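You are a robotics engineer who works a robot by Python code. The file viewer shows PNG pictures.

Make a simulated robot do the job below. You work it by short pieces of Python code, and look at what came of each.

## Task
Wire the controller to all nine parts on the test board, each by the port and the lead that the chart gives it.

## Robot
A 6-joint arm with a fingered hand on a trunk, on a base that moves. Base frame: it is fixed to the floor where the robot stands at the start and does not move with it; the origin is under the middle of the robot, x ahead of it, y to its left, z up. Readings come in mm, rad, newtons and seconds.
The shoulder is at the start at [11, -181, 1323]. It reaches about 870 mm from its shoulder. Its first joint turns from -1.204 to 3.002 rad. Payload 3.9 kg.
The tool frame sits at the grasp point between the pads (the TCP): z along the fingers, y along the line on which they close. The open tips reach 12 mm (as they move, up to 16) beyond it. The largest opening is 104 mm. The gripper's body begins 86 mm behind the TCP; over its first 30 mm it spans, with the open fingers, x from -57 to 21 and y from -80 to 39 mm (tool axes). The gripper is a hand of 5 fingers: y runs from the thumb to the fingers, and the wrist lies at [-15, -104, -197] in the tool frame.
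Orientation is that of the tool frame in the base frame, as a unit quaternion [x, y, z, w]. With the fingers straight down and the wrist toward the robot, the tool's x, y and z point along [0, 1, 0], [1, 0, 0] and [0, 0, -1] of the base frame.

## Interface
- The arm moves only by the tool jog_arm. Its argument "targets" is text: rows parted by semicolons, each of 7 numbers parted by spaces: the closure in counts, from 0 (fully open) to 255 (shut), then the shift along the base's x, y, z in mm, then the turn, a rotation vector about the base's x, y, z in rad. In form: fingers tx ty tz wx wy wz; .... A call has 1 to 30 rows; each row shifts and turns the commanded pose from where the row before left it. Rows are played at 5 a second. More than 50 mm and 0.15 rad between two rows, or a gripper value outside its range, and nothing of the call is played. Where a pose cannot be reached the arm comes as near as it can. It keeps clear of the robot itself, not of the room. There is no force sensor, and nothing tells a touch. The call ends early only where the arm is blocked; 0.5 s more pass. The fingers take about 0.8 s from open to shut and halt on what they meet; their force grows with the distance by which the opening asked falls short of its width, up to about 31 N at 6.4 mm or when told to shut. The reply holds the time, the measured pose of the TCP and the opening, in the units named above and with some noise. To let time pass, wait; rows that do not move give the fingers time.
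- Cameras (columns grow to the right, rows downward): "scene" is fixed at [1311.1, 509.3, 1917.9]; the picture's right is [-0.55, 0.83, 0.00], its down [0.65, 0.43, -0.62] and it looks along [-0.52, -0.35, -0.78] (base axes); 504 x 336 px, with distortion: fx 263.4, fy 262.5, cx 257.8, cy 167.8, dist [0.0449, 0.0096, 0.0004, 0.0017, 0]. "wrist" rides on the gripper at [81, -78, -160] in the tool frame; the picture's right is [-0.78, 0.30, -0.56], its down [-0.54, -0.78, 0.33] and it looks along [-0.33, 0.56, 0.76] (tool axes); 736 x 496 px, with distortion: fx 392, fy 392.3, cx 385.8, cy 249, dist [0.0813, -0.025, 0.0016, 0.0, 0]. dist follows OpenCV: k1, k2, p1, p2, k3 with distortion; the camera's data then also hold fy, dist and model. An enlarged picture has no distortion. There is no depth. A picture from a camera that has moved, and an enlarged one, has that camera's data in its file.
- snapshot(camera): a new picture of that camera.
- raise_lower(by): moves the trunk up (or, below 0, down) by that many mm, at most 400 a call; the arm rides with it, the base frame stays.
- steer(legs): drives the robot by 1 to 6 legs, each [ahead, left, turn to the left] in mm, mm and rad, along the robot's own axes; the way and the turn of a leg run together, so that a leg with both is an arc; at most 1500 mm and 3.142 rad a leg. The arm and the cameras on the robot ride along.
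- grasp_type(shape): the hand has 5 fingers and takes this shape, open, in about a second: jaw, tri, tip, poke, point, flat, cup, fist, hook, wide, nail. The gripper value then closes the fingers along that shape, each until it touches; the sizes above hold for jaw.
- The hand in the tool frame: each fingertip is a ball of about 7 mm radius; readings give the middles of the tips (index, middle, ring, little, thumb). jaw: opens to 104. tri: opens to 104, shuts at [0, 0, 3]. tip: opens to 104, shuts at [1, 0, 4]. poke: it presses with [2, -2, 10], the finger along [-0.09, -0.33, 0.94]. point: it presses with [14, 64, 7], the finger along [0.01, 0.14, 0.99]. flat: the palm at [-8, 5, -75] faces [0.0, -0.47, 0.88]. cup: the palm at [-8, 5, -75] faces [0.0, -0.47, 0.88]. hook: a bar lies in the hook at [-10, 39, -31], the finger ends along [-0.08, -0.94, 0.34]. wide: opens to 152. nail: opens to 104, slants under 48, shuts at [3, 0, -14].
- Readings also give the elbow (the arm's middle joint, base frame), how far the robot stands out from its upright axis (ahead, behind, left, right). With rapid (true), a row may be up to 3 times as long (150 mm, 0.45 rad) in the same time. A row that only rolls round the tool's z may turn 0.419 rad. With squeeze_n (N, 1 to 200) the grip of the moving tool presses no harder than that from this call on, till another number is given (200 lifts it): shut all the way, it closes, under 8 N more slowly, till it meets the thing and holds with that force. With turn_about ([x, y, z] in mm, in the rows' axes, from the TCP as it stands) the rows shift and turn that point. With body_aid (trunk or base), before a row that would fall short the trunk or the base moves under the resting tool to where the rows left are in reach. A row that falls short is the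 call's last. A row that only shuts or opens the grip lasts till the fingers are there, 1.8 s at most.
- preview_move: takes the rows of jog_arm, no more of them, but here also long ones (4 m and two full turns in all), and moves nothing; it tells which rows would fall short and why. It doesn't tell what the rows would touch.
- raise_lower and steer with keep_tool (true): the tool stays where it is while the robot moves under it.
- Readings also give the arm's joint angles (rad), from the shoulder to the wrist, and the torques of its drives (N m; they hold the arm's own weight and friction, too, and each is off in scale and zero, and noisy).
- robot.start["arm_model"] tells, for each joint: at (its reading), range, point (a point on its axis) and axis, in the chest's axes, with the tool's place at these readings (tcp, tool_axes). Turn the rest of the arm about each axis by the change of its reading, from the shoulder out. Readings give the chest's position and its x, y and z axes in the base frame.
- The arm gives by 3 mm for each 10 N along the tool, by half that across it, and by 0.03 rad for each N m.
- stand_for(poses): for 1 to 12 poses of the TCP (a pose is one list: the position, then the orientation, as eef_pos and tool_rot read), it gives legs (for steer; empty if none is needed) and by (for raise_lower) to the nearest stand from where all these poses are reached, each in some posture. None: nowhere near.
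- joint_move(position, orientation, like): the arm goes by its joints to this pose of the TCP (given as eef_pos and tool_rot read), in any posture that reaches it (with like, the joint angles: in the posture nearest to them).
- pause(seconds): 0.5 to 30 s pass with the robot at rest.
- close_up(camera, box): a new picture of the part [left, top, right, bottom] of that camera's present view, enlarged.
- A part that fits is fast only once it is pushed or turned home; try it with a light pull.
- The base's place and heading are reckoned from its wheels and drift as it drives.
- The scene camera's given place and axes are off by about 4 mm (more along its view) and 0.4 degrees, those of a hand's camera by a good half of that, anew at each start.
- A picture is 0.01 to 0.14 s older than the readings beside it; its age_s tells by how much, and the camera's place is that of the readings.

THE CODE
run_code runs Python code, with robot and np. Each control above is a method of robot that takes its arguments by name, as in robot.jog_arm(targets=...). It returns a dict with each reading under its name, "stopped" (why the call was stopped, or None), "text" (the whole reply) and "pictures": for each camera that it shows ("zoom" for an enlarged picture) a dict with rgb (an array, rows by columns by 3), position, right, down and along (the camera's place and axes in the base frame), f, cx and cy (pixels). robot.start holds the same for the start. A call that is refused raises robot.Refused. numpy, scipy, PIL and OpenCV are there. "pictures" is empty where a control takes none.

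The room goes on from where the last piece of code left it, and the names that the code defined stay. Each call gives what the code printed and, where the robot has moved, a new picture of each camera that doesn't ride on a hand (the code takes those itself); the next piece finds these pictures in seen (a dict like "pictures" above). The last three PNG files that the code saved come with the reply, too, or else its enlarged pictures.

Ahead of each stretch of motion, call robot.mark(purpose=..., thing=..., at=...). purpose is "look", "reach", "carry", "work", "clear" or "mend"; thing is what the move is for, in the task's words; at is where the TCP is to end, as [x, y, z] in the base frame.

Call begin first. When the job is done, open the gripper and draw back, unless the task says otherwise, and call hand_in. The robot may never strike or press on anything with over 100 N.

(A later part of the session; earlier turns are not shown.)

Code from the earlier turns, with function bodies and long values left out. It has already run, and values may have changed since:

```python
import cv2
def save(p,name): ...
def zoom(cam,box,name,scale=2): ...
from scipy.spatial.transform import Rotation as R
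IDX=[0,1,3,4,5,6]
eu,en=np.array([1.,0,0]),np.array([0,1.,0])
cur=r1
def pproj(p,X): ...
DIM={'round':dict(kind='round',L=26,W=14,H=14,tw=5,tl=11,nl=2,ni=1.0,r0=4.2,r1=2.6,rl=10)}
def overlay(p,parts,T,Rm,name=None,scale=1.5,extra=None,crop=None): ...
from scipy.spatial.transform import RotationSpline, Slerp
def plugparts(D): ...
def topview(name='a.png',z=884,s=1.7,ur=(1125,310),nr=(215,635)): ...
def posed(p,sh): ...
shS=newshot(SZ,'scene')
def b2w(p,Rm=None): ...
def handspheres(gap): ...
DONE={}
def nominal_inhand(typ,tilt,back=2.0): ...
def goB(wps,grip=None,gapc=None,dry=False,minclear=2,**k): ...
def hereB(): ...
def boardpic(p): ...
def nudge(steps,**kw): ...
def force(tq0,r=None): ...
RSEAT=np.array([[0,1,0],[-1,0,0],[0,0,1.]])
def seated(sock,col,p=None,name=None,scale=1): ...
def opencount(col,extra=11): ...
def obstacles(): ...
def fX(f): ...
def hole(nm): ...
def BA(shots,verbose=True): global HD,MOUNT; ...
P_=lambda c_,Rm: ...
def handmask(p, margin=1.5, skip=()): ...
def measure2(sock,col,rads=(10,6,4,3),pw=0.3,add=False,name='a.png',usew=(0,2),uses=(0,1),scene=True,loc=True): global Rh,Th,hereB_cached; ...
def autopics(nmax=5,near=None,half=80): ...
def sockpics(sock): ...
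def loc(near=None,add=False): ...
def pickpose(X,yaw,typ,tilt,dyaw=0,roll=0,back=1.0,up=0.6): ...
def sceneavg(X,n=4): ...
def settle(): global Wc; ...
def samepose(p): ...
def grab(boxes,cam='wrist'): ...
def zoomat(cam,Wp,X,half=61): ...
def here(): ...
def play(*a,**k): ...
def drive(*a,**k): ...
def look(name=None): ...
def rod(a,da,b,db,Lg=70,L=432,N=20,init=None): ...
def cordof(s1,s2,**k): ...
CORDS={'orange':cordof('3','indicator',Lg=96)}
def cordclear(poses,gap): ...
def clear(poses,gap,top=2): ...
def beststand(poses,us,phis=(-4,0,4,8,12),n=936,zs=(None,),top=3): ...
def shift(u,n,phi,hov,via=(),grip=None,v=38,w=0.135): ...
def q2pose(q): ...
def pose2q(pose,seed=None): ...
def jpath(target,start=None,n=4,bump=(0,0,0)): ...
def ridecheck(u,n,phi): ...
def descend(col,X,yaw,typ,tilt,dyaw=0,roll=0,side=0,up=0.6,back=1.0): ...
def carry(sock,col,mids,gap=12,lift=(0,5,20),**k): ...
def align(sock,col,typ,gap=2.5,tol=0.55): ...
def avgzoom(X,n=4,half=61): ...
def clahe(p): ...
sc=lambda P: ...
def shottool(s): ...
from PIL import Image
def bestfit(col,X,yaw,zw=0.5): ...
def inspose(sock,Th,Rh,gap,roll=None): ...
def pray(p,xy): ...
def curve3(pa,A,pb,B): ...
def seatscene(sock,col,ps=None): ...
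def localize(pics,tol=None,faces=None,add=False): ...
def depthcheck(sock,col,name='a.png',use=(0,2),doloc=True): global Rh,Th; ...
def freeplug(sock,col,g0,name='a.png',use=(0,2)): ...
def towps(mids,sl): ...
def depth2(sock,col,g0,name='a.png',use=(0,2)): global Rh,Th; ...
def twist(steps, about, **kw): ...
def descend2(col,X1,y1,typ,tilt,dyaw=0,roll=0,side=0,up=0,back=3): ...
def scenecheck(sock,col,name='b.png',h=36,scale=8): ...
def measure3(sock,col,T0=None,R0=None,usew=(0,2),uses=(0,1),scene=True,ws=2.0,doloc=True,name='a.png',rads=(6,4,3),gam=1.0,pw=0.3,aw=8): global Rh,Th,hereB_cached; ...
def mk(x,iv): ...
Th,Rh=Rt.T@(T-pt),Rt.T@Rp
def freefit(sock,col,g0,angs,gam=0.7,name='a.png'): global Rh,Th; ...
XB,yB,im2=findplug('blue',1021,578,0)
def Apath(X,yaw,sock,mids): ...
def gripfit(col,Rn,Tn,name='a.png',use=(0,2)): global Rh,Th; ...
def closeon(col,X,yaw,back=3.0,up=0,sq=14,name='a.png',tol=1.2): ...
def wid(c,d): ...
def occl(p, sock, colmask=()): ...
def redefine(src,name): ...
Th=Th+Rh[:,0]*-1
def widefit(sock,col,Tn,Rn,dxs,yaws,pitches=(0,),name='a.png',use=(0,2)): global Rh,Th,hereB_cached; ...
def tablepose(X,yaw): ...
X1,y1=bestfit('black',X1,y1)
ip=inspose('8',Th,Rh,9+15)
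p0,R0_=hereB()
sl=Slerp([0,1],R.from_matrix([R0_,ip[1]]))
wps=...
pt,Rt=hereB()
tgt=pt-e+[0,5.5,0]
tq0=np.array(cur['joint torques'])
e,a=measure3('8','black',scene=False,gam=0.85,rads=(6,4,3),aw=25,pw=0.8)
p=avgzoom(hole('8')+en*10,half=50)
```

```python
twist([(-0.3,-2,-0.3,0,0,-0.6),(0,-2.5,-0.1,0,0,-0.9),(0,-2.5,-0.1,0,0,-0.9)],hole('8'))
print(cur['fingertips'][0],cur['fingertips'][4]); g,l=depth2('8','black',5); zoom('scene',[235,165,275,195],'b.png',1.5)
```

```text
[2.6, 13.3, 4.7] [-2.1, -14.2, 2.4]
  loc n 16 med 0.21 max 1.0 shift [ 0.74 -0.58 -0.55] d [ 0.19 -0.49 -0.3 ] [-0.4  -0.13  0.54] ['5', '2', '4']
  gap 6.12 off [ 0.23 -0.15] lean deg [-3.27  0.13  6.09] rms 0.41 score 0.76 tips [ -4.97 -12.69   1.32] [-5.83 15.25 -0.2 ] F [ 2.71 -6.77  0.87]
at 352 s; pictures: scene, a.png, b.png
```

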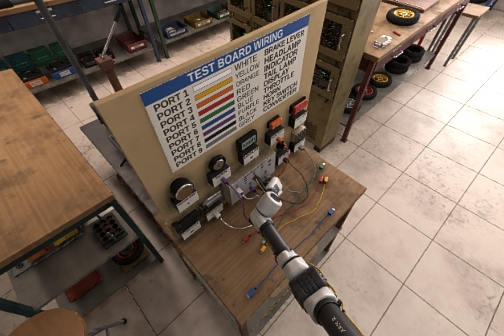

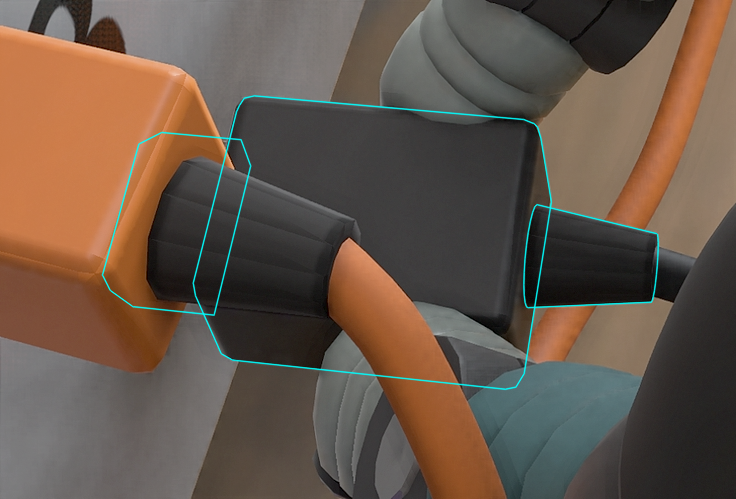

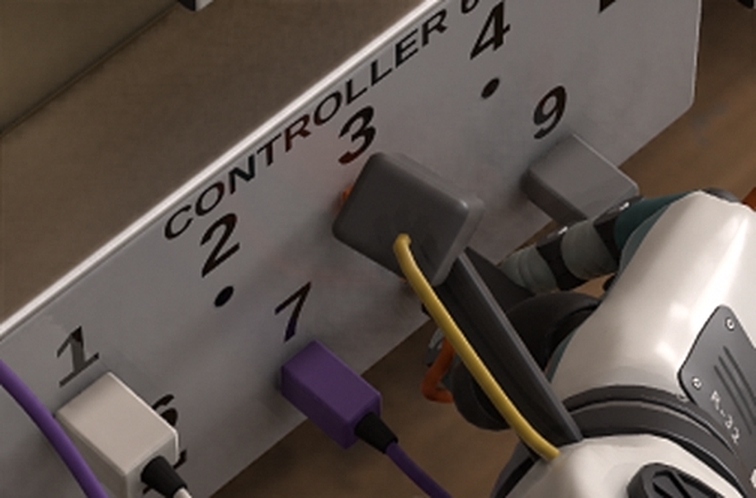

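```python
twist([(0.5,-0.5,0.5,0,0,-1.8),(0.4,-2,0.4,0,0,-1.8)],hole('8'))
print(cur['fingertips'][0],cur['fingertips'][4]); g,l=depth2('8','black',4.5)
```

```text
[2.6, 14.1, 4.6] [-1.7, -13.0, 1.9]
  loc n 20 med 0.23 max 1.4 shift [-1.81 -0.2  -0.83] d [-1.53 -0.6  -1.11] [ 0.22 -0.35  0.58] ['2', '4']
  gap 5.92 off [ 0.18 -0.11] lean deg [-2.2  -1.54  4.76] rms 0.37 score 0.79 tips [ -5.12 -12.5    2.  ] [-4.78 15.    0.06] F [ 5.39 -9.02  1.  ]
at 353 s; pictures: scene, a.png
```

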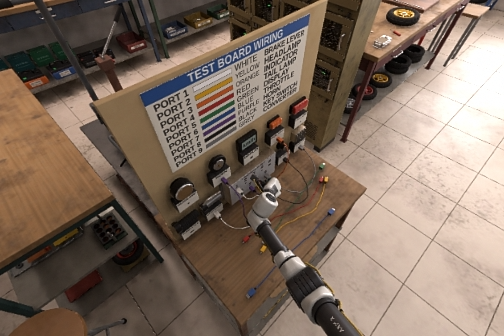

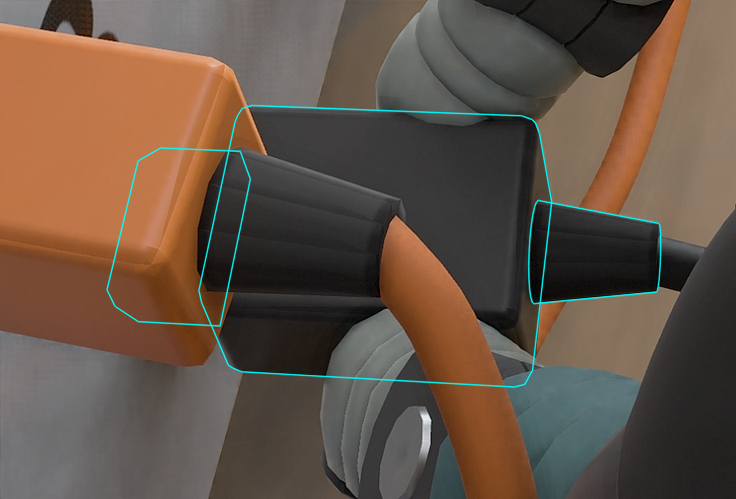

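```python
nudge([(0.2,-2,0.3),(0.1,-2,0.1)])
print(cur['fingertips'][0],cur['fingertips'][4]); g,l=depth2('8','black',4)
```

```text
[3.6, 14.8, 5.4] [-3.9, -12.4, 0.9]
  loc n 19 med 0.19 max 1.1 shift [1.56 0.58 0.63] d [ 0.03 -0.03 -0.48] [-0.13  1.75 -0.5 ] ['2', '4']
  gap 5.42 off [ 0.13 -0.1 ] lean deg [-3.59 -0.51  6.89] rms 0.33 score 0.81 tips [ -2.68 -13.01   2.3 ] [-4.79 15.39  0.05] F [  4.7  -13.22  -0.4 ]
at 353 s; pictures: scene, a.png
```

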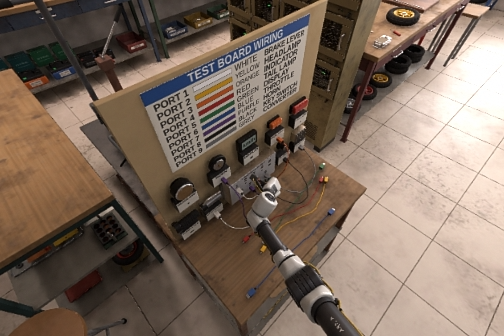

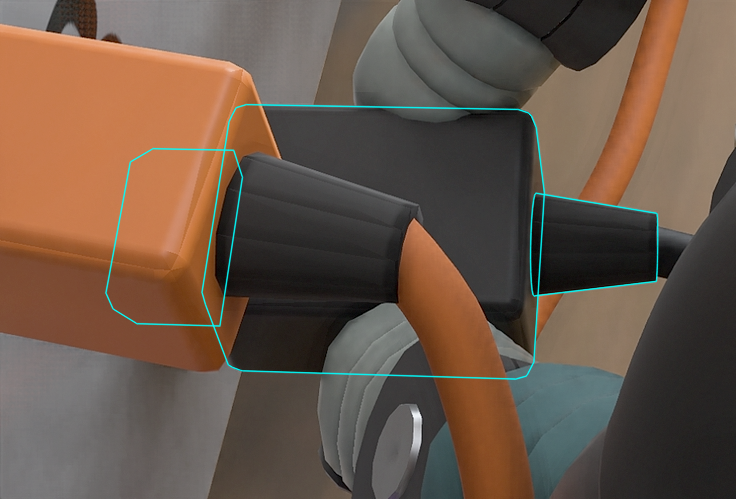

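```python
nudge([(1.0,3,0.5),(1.5,2,0.6)])
print(cur['fingertips'][0],cur['fingertips'][4]); g,l=depth2('8','black',5.4)
```

```text
[3.6, 14.8, 5.4] [-2.6, -11.8, 2.5]
  loc n 20 med 0.25 max 1.5 shift [ 0.23 -0.34  0.04] d [ 0.25 -0.35 -0.44] [ 1.58 -1.63  0.3 ] ['2', '4']
  gap 5.44 off [ 0.13 -0.09] lean deg [ 0.03 -1.89  1.02] rms 0.25 score 0.81 tips [ -2.52 -12.33   2.1 ] [-5.42 14.78 -1.27] F [ 6.19 -6.86  0.73]
at 354 s; pictures: scene, a.png
```

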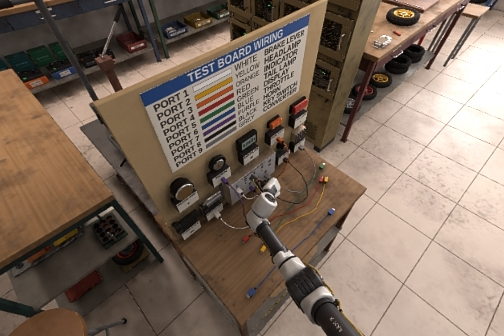

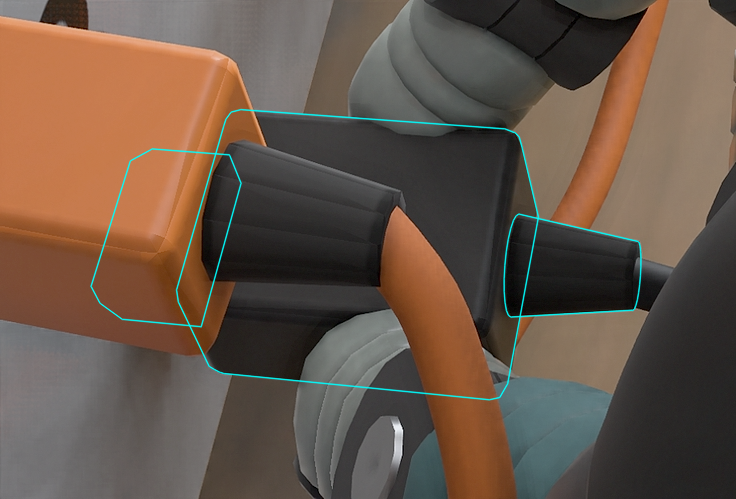

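```python
nudge([(0.6,-3,0.1),(0.6,-3,0.1)])
print(cur['fingertips'][0],cur['fingertips'][4]); g,l=depth2('8','black',3)
```

```text
[3.6, 14.8, 5.4] [-3.4, -12.1, 1.3]
  loc n 21 med 0.20 max 1.0 shift [-0.29  1.04 -1.28] d [-0.05  0.65 -1.73] [ 0.11  0.56 -0.35] ['4', '5', '2']
  gap 4.69 off [ 0.11 -0.06] lean deg [ 0.01 -1.17  1.27] rms 0.26 score 0.81 tips [ -1.22 -12.22   2.27] [-5.29 15.44 -0.51] F [  4.97 -14.46  -0.37]
at 355 s; pictures: scene, a.png
```

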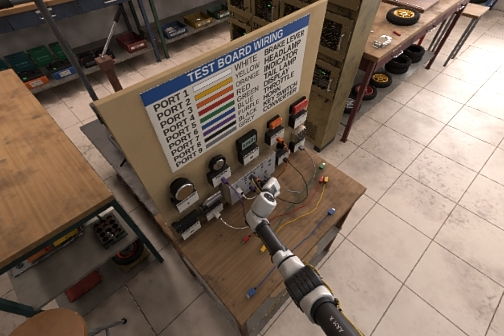

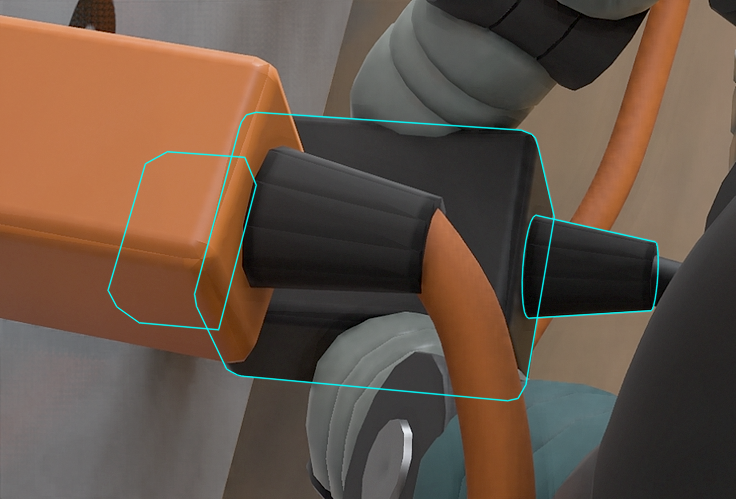

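```python
nudge([(0.3,-2.5,0),(0.2,-2,0)])
print(cur['fingertips'][0],cur['fingertips'][4]); g,l=depth2('8','black',1.5)
```

```text
[2.8, 13.9, 5.3] [-3.1, -10.5, 0.8]
  loc n 23 med 0.26 max 1.2 shift [ 1.21 -0.54  1.32] d [ 1.09  0.1  -0.4 ] [-0.48  0.13  0.53] ['4', '5', '2']
  gap 1.21 off [ 0.1  -0.06] lean deg [ 2.13 -2.93 -0.34] rms 0.24 score 0.55 tips [  3.27 -10.17   2.06] [-1.39 14.77 -0.55] F [ 4.37 -9.78 -1.  ]
at 356 s; pictures: scene, a.png
```

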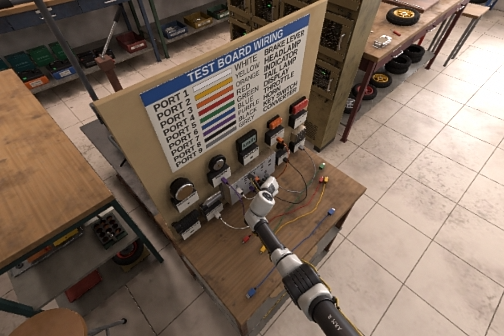

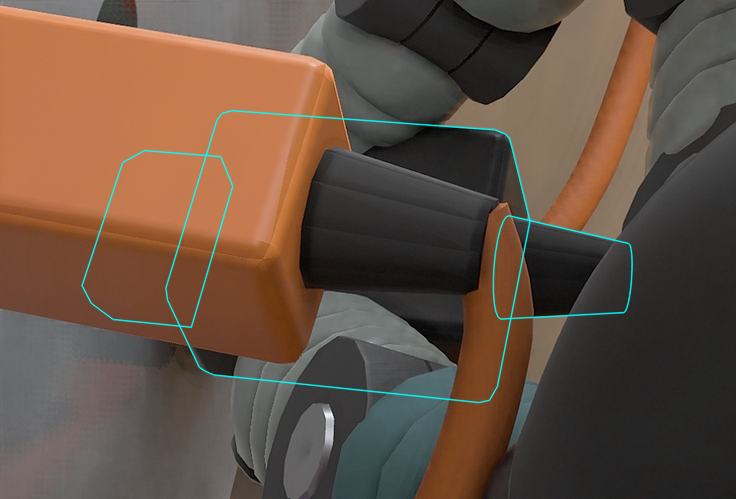

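```python
pt,Rt=hereB(); print(clear([(pt,Rt)],12,4)[:4],clear([(pt-en*3,Rt)],12,4)[:4])
print([(pt+Rt@np.array(cur['fingertips'][i])-hole('8')).round(1) for i in (0,4)])
p=boardpic(avgzoom(hole('8')+en*14,4,half=60)); q=dict(p); q['rgb']=clahe(p); parts=plugparts(DIM['flatk'])
Image.fromarray(np.hstack([q['rgb'],overlay(q,parts,hole('8')+en*13,RSEAT,scale=1)])).save('a.png'); zoom('scene',[235,165,275,195],'b.png',1.5)
```

```text
[('ctrl', 'th', 3.6), ('plug7', 'th', 6.7), ('rel7', 'th', 10.9), ('rel3', 'th', 11.5)] [('ctrl', 'th', 0.6), ('plug7', 'th', 6.7), ('rel3', 'th', 9.0), ('rel7', 'th', 10.9)]
[array([-10.1,  10.9,   1.9]), array([15. , 15.5,  0.7])]
at 356 s; pictures: a.png, b.png
```

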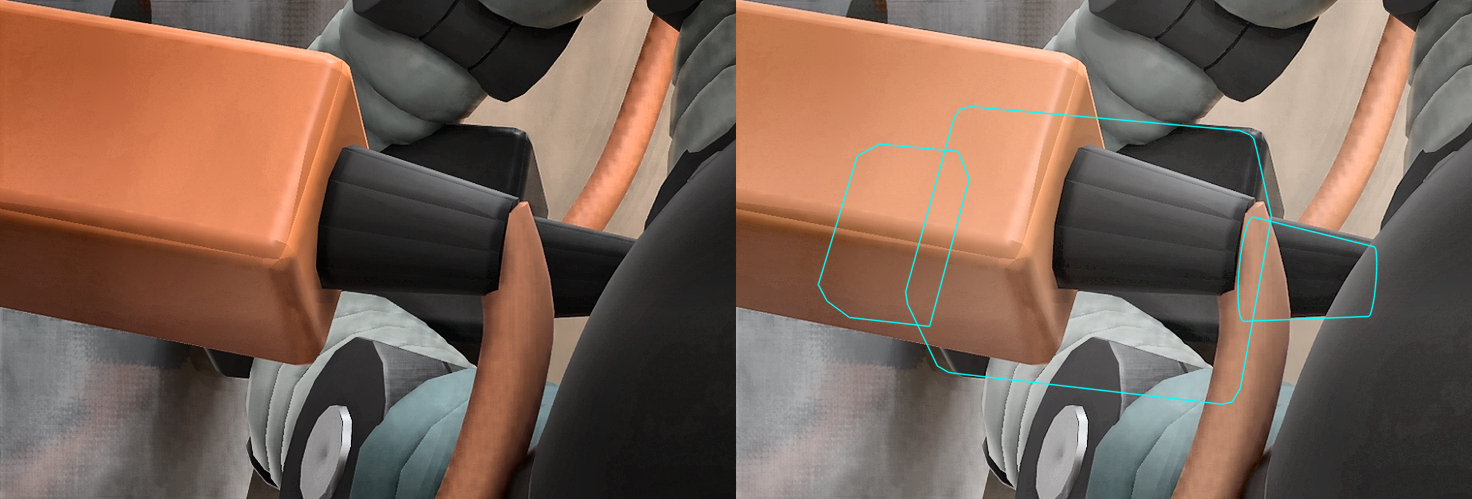

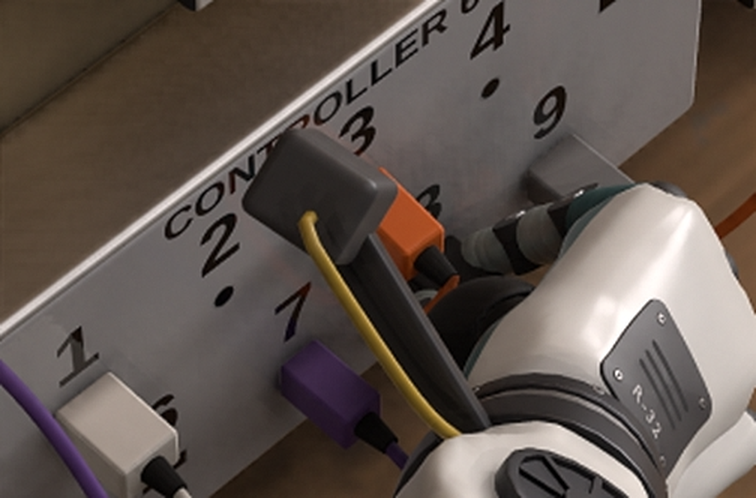

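```python
robot.mark(purpose='mend',thing='black lead in port 8',at=b2w(pt+en*12).tolist())
nudge([(-1.5,5,-0.3)])
play([[opencount('black',8),0,0,0,0,0,0]],force=True)
pk=pickpose(hole('8')+en*14,-np.pi/2,'A',45,dyaw=-2,back=5.5,up=0); goB([pk],v=8,gapc=27,minclear=-3)
loc(hole('8')); g,l=depth2('8','black',1)
pt,Rt=hereB(); ft=np.array(cur['fingertips']); print(pt+Rt@(ft[0]+ft[4])/2-hole('8'))
```

```text
2 rows margin 0.55 sv 52 step 0.06 qend [41, 16, 42, -31, -42, 114] [('plug7', 'th', 2.9), ('plug9', 'idx', 5.0), ('orange', -5, 'lit', [704, 358, 970])]
  err [ 3.15 -0.06 -1.68] [-1.63 -3.6   1.75] gap 28.4 t 358.6
  loc n 18 med 0.15 max 1.4 shift [-1.96  0.71  0.71] d [-0.79  0.73  0.28] [ 1.36  0.82 -0.28] ['5', '4']
  loc n 17 med 0.11 max 1.2 shift [-0.   -0.05 -0.06] d [-0.75  0.65  0.22] [ 1.18  0.87 -0.55] ['5', '4']
  gap 1.24 off [ 0.37 -0.13] lean deg [ 0.02 -2.59 -2.51] rms 0.33 score 0.83 tips [ -6.54 -22.39  -0.51] [-7.38 21.26 -2.64] F [-1.54 -2.74 -0.89]
[ 0.8  21.21 -1.71]
at 359 s; pictures: scene, a.png
```

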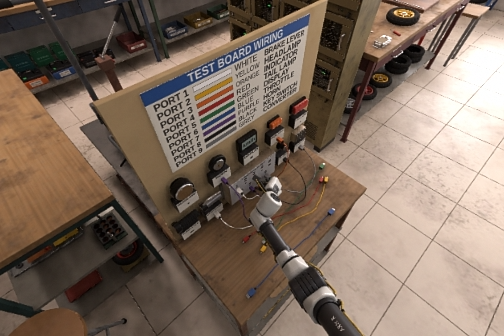

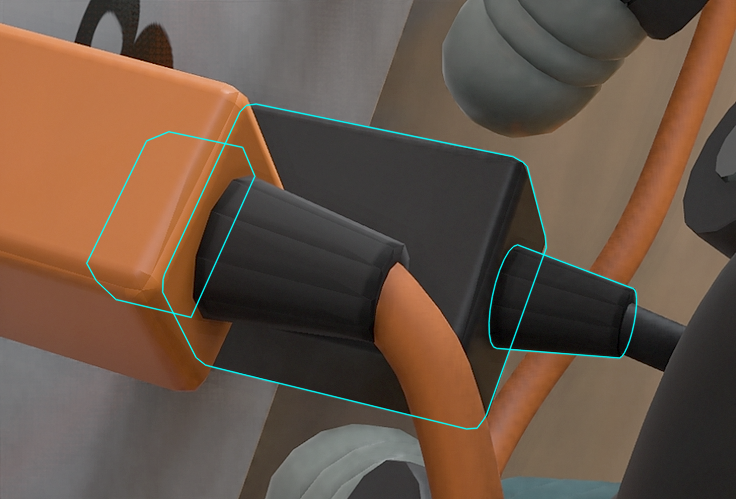

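```python
nudge([(0,-0.5,1.3)])
play([[255,0,0,0,0,0,0]],squeeze_n=17,force=True); print(cur['fingertips'][0],cur['fingertips'][4]); tq0=np.array(cur['joint torques'])
robot.mark(purpose='work',thing='black lead into port 8',at=b2w(hereB()[0]-en*3).tolist())
nudge([(0.4,-4,-0.1),(0.6,-4,-0.2),(0.5,-3,-0.1)])
print(cur['fingertips'][0],cur['fingertips'][4]); g,l=depth2('8','black',0.5)
```

```text
[7.7, 13.3, 3.6] [1.7, -14.1, 2.5]
[7.7, 13.3, 3.6] [-3.2, -12.8, 1.5]
  loc n 23 med 0.20 max 1.5 shift [ 0.03 -2.24  0.44] d [-0.7  -1.51  0.66] [ 1.45  1.15 -1.03] ['2', '5', '4']
  gap 1.23 off [-0.03  0.01] lean deg [0.65 1.52 6.39] rms 0.20 score 0.83 tips [ -0.68 -12.85   3.92] [-5.72 14.53 -1.49] F [ -3.27 -14.04  -6.15]
at 362 s; pictures: scene, a.png
```

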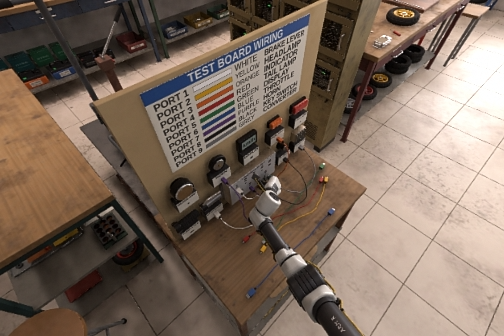

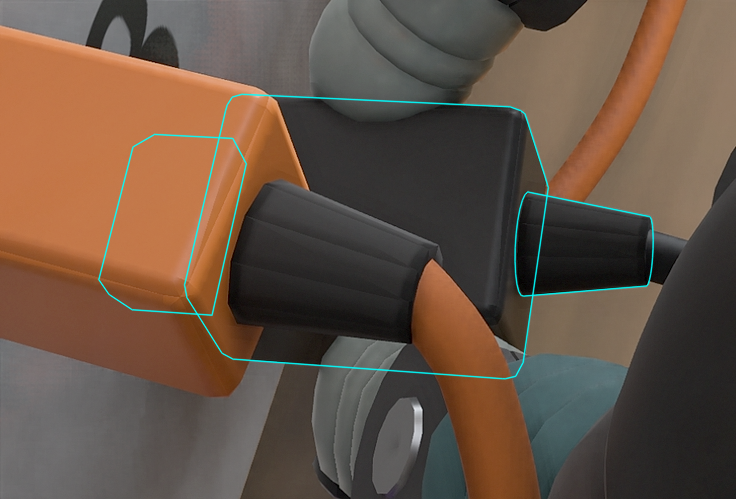

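```python
nudge([(1.6,0,0.2),(1.4,-1,0.1)])
print(cur['fingertips'][0],cur['fingertips'][4]); g,l=depth2('8','black',0.5)
```

```text
[8.7, 14.4, 3.9] [-3.9, -12.8, 1.7]
  loc n 21 med 0.20 max 1.4 shift [ 0.03  1.1  -1.04] d [-0.64 -0.39 -0.38] [ 1.03  0.89 -0.64] ['4', '2']
  gap 1.19 off [-0.08  0.04] lean deg [0.94 1.98 6.34] rms 0.26 score 0.80 tips [  0.54 -13.37   4.6 ] [-5.5  15.38 -1.73] F [ 4.36 -9.29 -2.08]
at 362 s; pictures: scene, a.png
```

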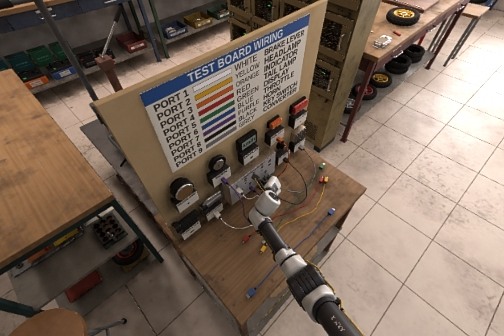

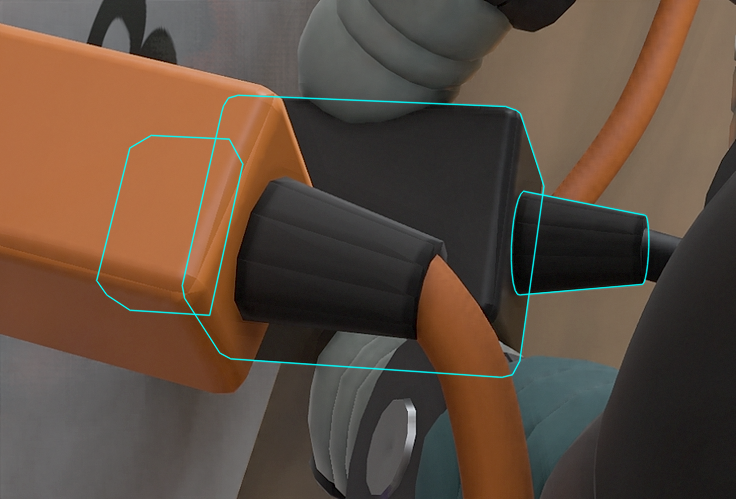

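```python
nudge([(0.6,0,0),(0.2,-0.5,0)],squeeze_n=11)
print(cur['fingertips'][0],cur['fingertips'][4]); g,l=depth2('8','black',0.5)
```

```text
[0.5, 14.5, 3.8] [-5.4, -11.4, 2.2]
  loc n 23 med 0.31 max 1.3 shift [-0.1   0.33 -0.02] d [-0.69 -0.06 -0.4 ] [ 0.21 -0.52  0.16] ['4', '2']
  gap 0.80 off [ 0.06 -0.03] lean deg [-3.36  0.33 -0.21] rms 0.23 score 0.61 tips [ -0.41 -12.12   1.92] [-4.95 13.97 -0.73] F [ 3.83 -7.09 -5.  ]
at 363 s; pictures: scene, a.png
```

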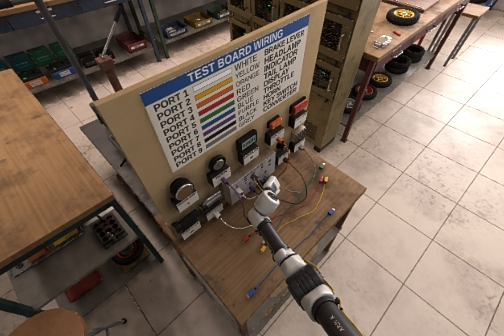

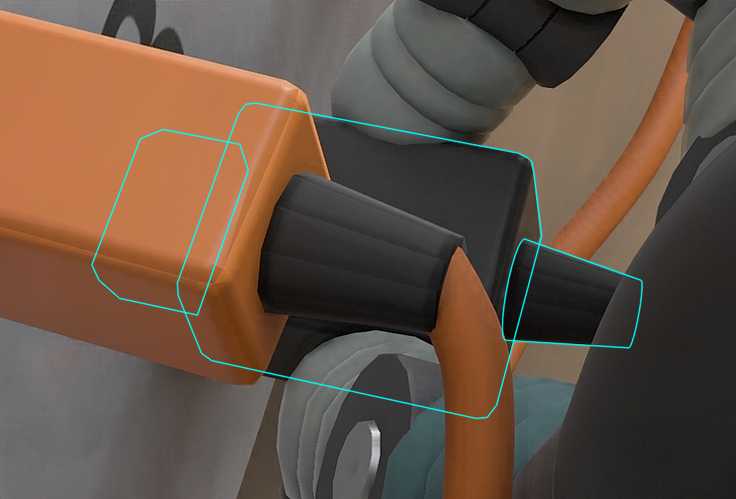

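```python
nudge([(0.2,-1.5,1.3),(0.4,-3,0.5)],squeeze_n=14)
print(cur['fingertips'][0],cur['fingertips'][4]); g,l=depth2('8','black',0.2)
```

```text
[1.7, 14.6, 3.6] [-5.4, -11.4, 2.2]
  loc n 24 med 0.24 max 1.0 shift [ 0.68  0.45 -1.11] d [-0.02  0.37 -1.51] [0.95 0.63 0.21] ['4', '2', '5']
  gap 0.11 off [0.01 0.  ] lean deg [-0.64 -0.07  0.24] rms 0.28 score 0.56 tips [  0.97 -12.12   3.36] [-3.91 14.12 -0.63] F [ -0.23 -13.79  -4.85]
at 364 s; pictures: scene, a.png
```

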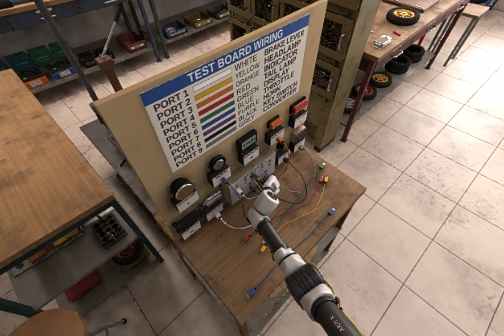

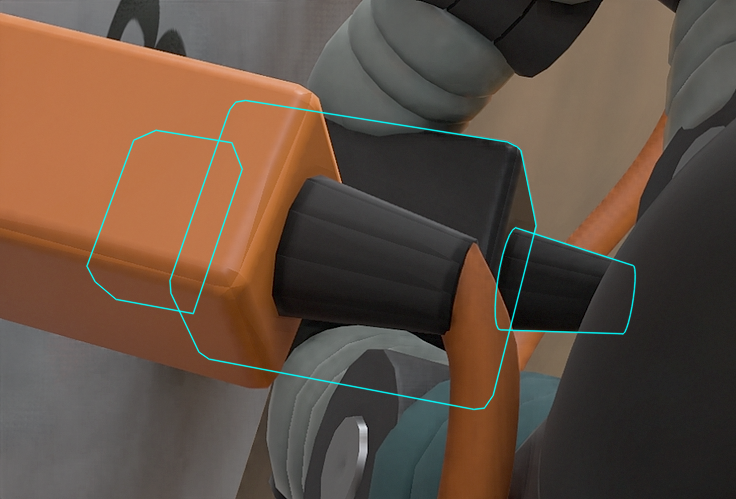

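```python
nudge([(-2,8,-0.5)])
DONE['8']='black'; p0,R0_=hereB(); robot.mark(purpose='clear',thing='black lead',at=b2w(p0+[-5,110,65]).tolist())
play([[opencount('black',8),0,0,0,0,0,0]],force=True)
goB([(p0+[-3,18,14],R0_),(p0+[-10,58,42],R0_),(p0+[0,120,65],R0_)],minclear=-8)
CORDS['black']=cordof('8','key')
loc(hole('8')); seated('8','black',name='a.png'); Image.fromarray(np.hstack([seatscene(s,DONE[s]) for s in ('3','7','8','9','1')])).save('c.png'); save(Wc,'b.png')
```

```text
6 rows margin 0.57 sv 54 step 0.20 qend [18, 27, 90, -13, -68, 107] [('plug8', 'idx', 1.6), ('rel8', 'idx', 7.0), ('orange', -4, 'th', [716, 335, 995])]
  err [ 1.35 -0.86 -0.21] [ 3.67  0.26 -4.59] gap 27.7 t 367.7
  loc n 31 med 0.25 max 2.1 shift [-0.66 -1.23  2.35] d [-0.62 -0.8   0.8 ] [ 0.44  1.36 -0.92] ['5', '4', '2']
  seated? 8 black offset [0.42 0.24 0.19] deg [-0.9  -0.61  0.33] rms 0.34 n 144
  scene seat 3 orange gap 0.5 score 26
  scene seat 7 purple gap 0.2 score 27
  scene seat 8 black gap -0.3 score 35
  scene seat 9 grey gap 0.2 score 23
  scene seat 1 white gap 0.5 score 39
at 368 s; pictures: scene, a.png, c.png, b.png
```

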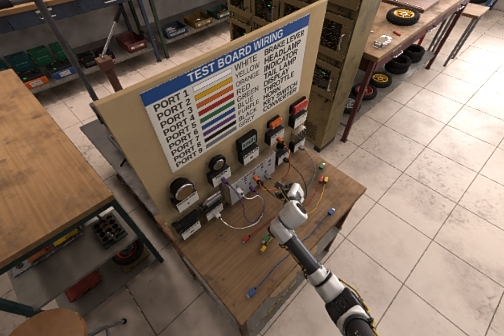

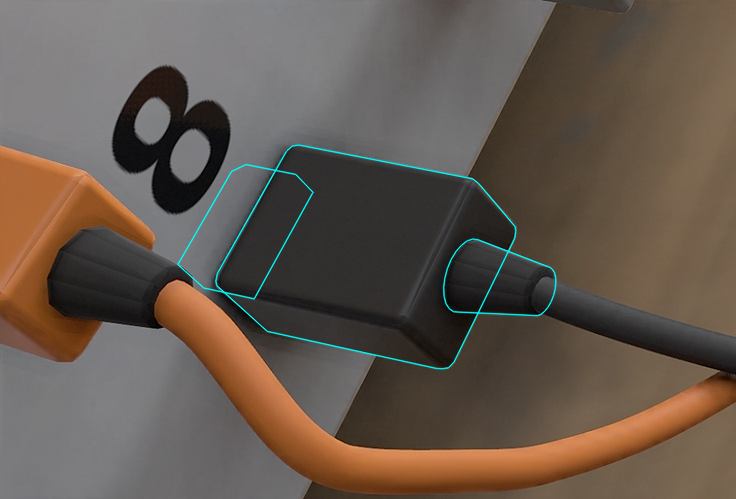

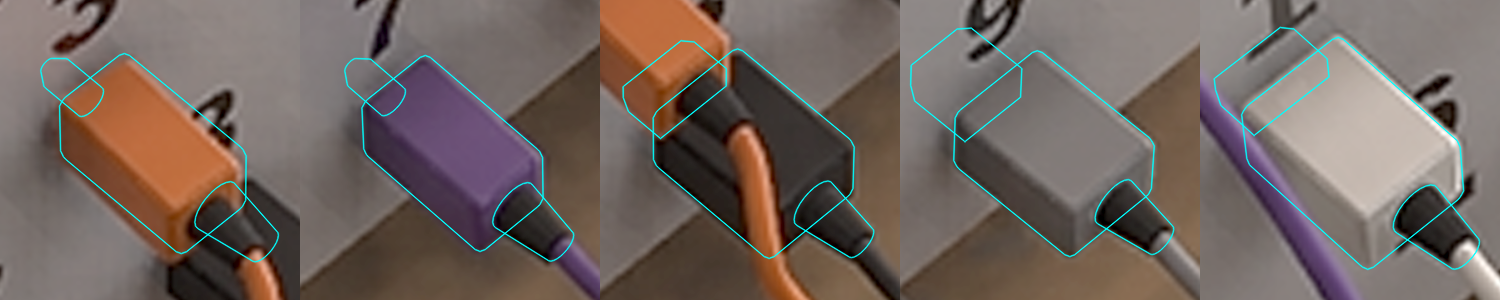

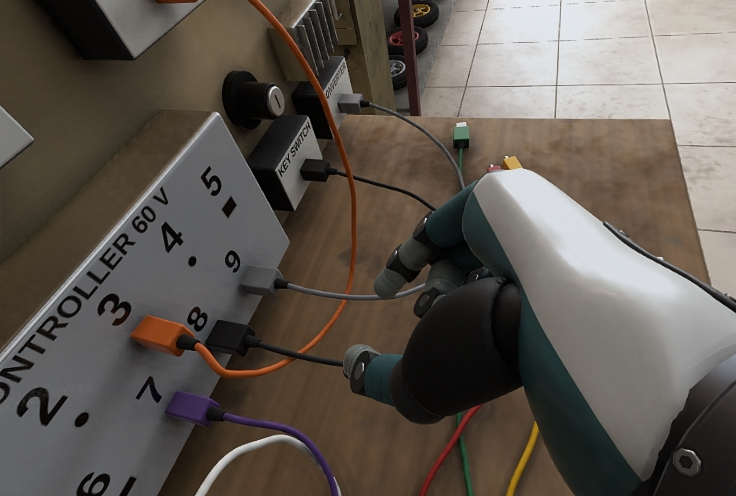

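```python
ps=posed(robot.close_up(camera='scene',box=[200,160,290,240])['pictures']['zoom'],shS); Image.fromarray(cv2.resize(ps['rgb'],None,fx=2.2,fy=2.2,interpolation=cv2.INTER_CUBIC)).save('a.png'); ps6=ps
pw6=boardpic(grab([[150,340,380,495]])[0]); Image.fromarray(pw6['rgb']).save('b.png'); print(ps['rgb'].shape, pproj(ps,hole('6'))*2.2)
```

```text
(332, 504, 3) [[526.   304.89]]
at 368 s; pictures: a.png, b.png
```

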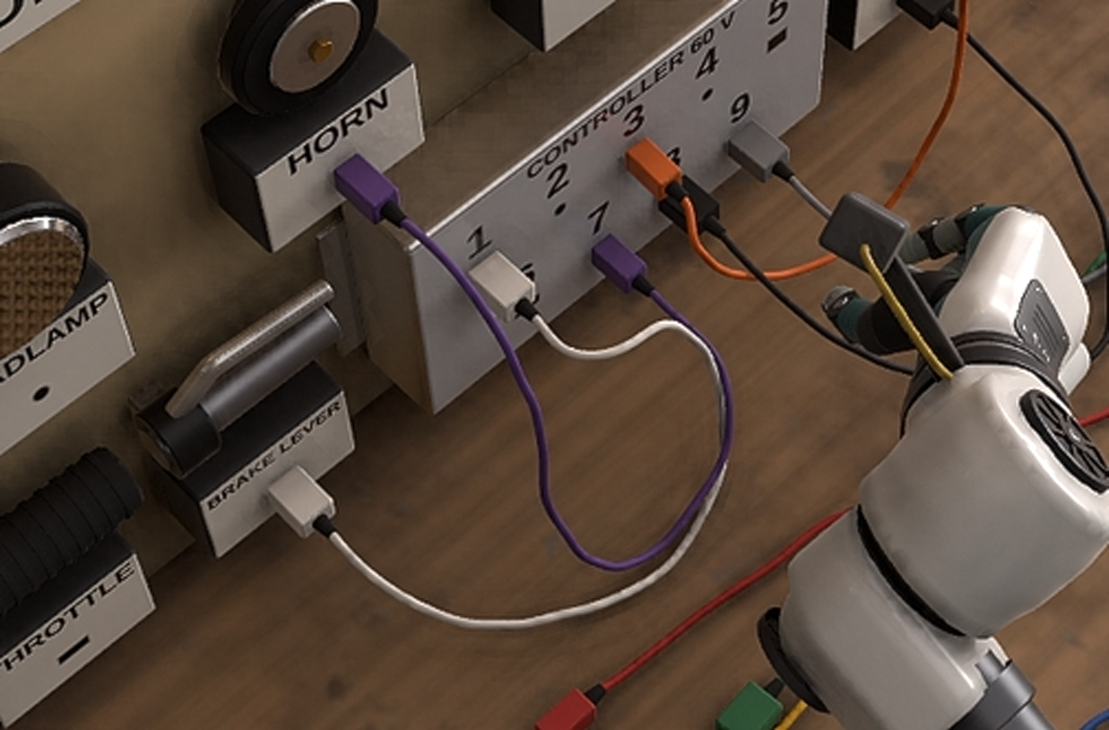

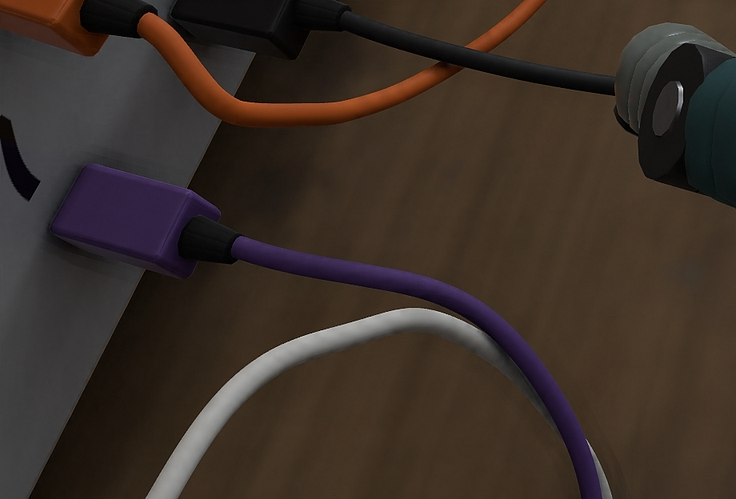

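```python
B=np.array([(535,320),(560,350),(595,357),(630,345),(660,326),(690,330),(712,360),(722,410),(722,460),(700,520),(660,575)])/2.2
for o in curve3(pw6,[(165,490),(200,430),(250,375),(320,342),(415,318),(480,342),(600,470)],ps6,B): print([(x-hole('6')).round(0) for x in o])
B=np.array([(650,295),(690,330),(718,370),(730,420),(720,470),(690,515),(650,557)])/2.2
print('purple'); 
for o in curve3(pw6,[(250,250),(400,282),(500,335),(560,410),(588,490)],ps6,B): print([(x-hole('6')).round(0) for x in o])
T_,R_=nominal_inhand('A',45,6.5); ip=inspose('6',T_,R_,0); print(clear([ip],16,4)); nm,P,r_=handspheres(16); X=P@ip[1].T+ip[0]-hole('6')
for i in (0,5,14,18,21,22,27,28,29,30): print(nm[i],X[i].round(0),r_[i])
Image.new('RGB',(8,8)).save('t.png')
```

```text
[array([ -8.,  36., -14.]), array([ -8.,  38., -11.]), array([-10.,  82.,  63.])]
[array([-19.,  19., -45.]), array([-17.,  73.,  47.])]
[array([-33.,   7., -76.]), array([-33.,  10., -71.]), array([-27.,  63.,  21.]), array([-27.,  64.,  24.])]
[array([-34.,  73.,  23.]), array([-34.,  76.,  28.])]
[array([-45.,  75.,  -4.])]
[array([-46.,  82., -21.])]
[array([-35.,  98., -71.])]
purple
[array([-49.,  36.,  -6.])]
[array([-52.,  63., -17.])]
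[array([-49.,  82., -28.])]
[array([-40.,  98., -33.]), array([-40.,  97., -36.])]
[array([-29., 105., -44.]), array([ -39.,   52., -224.])]
[('plug7', 'idx', 11.2), ('ctrl', 'idx', 11.7), ('rel7', 'idx', 14.5), ('rel1', 'th', 15.2), ('white', 1, 'th', [808, 340, 997])]
idx [-15.  19.   1.] 7.0
idx [-32.  77.  64.] 11.0
lit [-27. 120.  36.] 11.0
th [16. 20.  1.] 7.0
th [35. 56. 39.] 10.0
th [26. 72. 60.] 14.0
palm [ 47. 122.  80.] 36.0
wr [ 70. 142. 100.] 42.0
wr [103. 173. 131.] 52.0
cam [ 81.  79. 180.] 20.0
at 368 s; pictures: t.png
```

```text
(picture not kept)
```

```python
pk=pickpose(XB,yB,'A',45,0,back=6.5,up=0); hov=(pk[0]+[-8,-6,50],pk[1]); h=hereB()
print(np.degrees(pose2q(hov)[0][IDX]),np.degrees(cur['joint angles'])[IDX],clear([pk],30))
sl=Slerp([0,1],R.from_matrix([h[1],pk[1]]))
for mids in ([(790,465,1015,0.08),(910,520,990,0.45),(995,562,950,0.9)],[(790,465,1010,0.15),(910,520,980,0.6),(995,562,945,0.97)]):
    wps=towps(mids,sl)+[(pk[0]+[0,0,18],pk[1])]; goB(wps,dry=True,grip=opencount('blue'))
Image.new('RGB',(8,8)).save('t.png')
```

```text
[-13.81  35.6  122.26  62.96 -53.36  25.75] [ 17.99  26.01  90.3  -14.09 -68.93 106.28] [('table', 'lit', 5.5), ('relbrake', 'mid', 238.2)]
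17 rows margin 0.26 sv 65 step 0.19 qend [-15, 30, 119, 62, -54, 20] [('table', 'lit', 23.5), ('rel3', 'th', 92.7)]
every row is in reach
17 rows margin 0.33 sv 66 step 0.17 qend [-15, 30, 119, 62, -54, 20] [('table', 'lit', 23.5), ('rel3', 'th', 92.8)]
every row is in reach
at 368 s; pictures: scene, t.png
```

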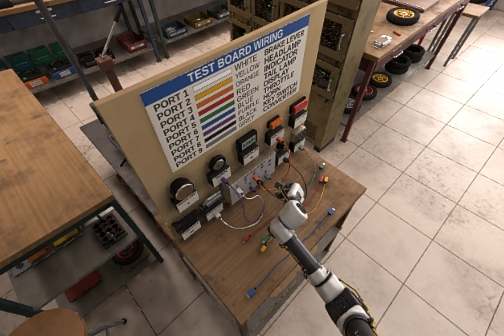

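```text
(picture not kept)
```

```python
robot.mark(purpose='reach',thing='blue lead',at=b2w(pk[0]).tolist())
goB(wps,grip=opencount('blue'))
loc(hole('throttle')); X1,y1=bestfit('blue',XB,yB,zw=2)
assert np.linalg.norm(X1-XB)<7
X1,y1=descend2('blue',X1,y1,'A',45,back=6,up=0.2)
```

```text
17 rows margin 0.33 sv 66 step 0.17 qend [-15, 30, 119, 62, -54, 20] [('table', 'lit', 23.5), ('rel3', 'th', 92.8)]
  err [-1.56 -0.89  1.99] [-1.68 -3.47  5.4 ] gap 29.5 t 372.3
no faces in view
  plug [1021.11  574.94  888.69] yaw -0.8 rms 0.24
  tips in plug frame [ -8.36 -20.6   18.68] [-9.37 23.7  19.81]
2 rows margin 0.44 sv 68 step 0.03 qend [-14, 28, 116, 62, -54, 17] [('table', 'lit', 6.0), ('relbrake', 'mid', 235.3)]
  err [1.06 1.23 0.27] [-5.82 -6.17 -5.31] gap 29.3 t 373.0
  plug [1020.73  576.53  888.13] yaw -0.9 rms 0.24
  tips in plug frame [ -5.4  -22.58   0.25] [-5.6  20.93  0.92]
at 373 s; pictures: scene, b.png
```

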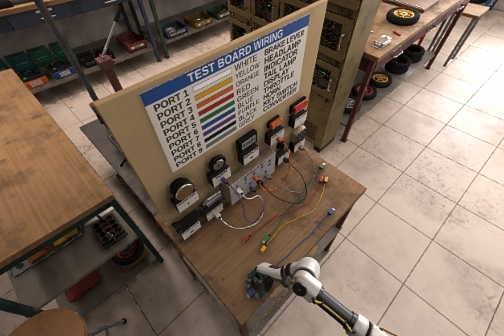

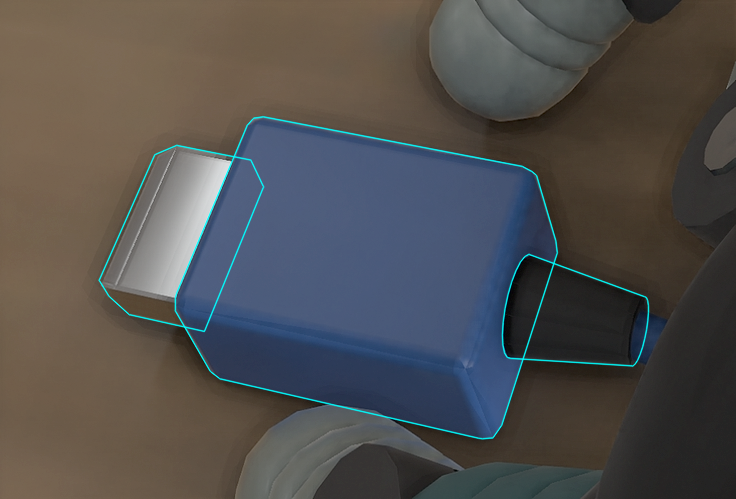

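```python
closeon('blue',X1,y1,back=5.8,up=0.3,sq=14,tol=1.2,name='c.png')
mids=[(985,535,965,0.3),(880,478,990,0.75),(795,440,962,0.97),(787,385,951,1)]
carry('6','blue',mids,gap=11,lift=(0,-2,22),dry=True)
```

```text
[1.4, 15.6, 4.6] [2.4, -16.2, 2.5] 14.2
  in hand [3.88 1.02 7.7 ] dev deg [ 0.79  0.65 -0.58] rms 0.32 score 0.83 tips [ -3.86 -14.6    0.7 ] [-4.87 17.24  2.16]
18 rows margin 0.20 sv 68 step 0.18 qend [30, 8, 63, -36, -52, 113] [('table', 'lit', 14.0), ('rel7', 'idx', 19.6), ('white', -3, 'th', [799, 386, 952])]
every row is in reach
at 374 s; pictures: scene, c.png
```

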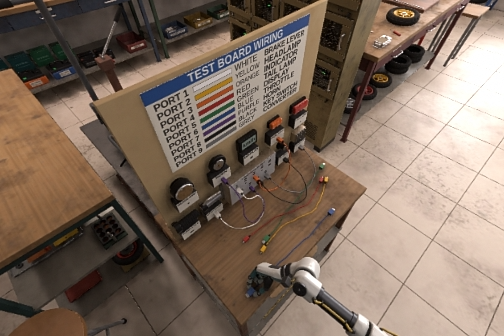

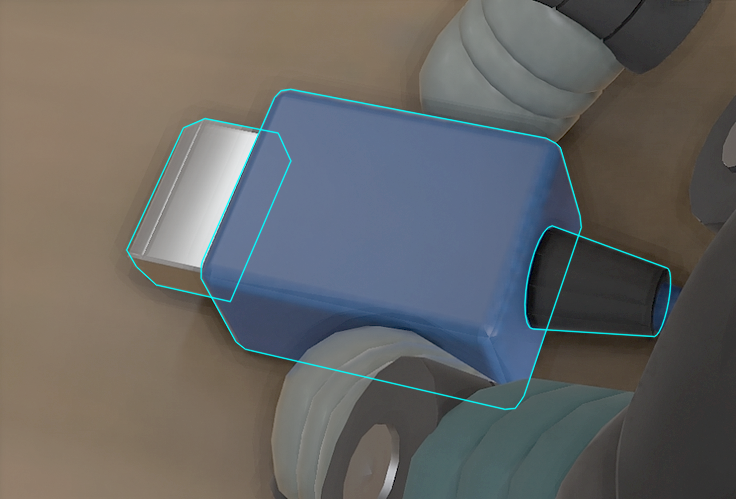

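```python
carry('6','blue',mids,gap=11,lift=(0,-2,22))
COLM=[((0,0,150),(180,40,255))]; COLM=[]
e,a=measure3('6','blue',scene=False,gam=0.9,rads=(12,8,5,3)); save(Wc,'b.png'); topview('c.png')
```

```text
18 rows margin 0.20 sv 68 step 0.18 qend [30, 8, 63, -36, -52, 113] [('table', 'lit', 14.0), ('rel7', 'idx', 19.6), ('white', -3, 'th', [799, 386, 952])]
  err [ 0.99  1.73 -3.38] [  8.31 -11.7    6.75] gap 11.4 t 378.6
   [0.4, 13.6, 5.1] [0.6, -15.2, 3.5]
  loc n 15 med 0.15 max 1.3 shift [ 0.83  1.59 -0.77] d [0.09 0.56 0.08] [0.69 0.37 0.57] ['2', '5', '4']
  in hand [3.04 0.21 7.83] axis [ 0.71 -0.04  0.7 ] score 0.65 [(0.32, 143)] tips [ -4.38 -13.21   0.19] [-4.11 15.62  1.2 ]
  tip-hole (u,n,z) [ 4.26 14.81 -4.79] angles about (u,n,z) deg [-0.63  0.05  3.35]
at 379 s; pictures: scene, a.png, b.png, c.png
```

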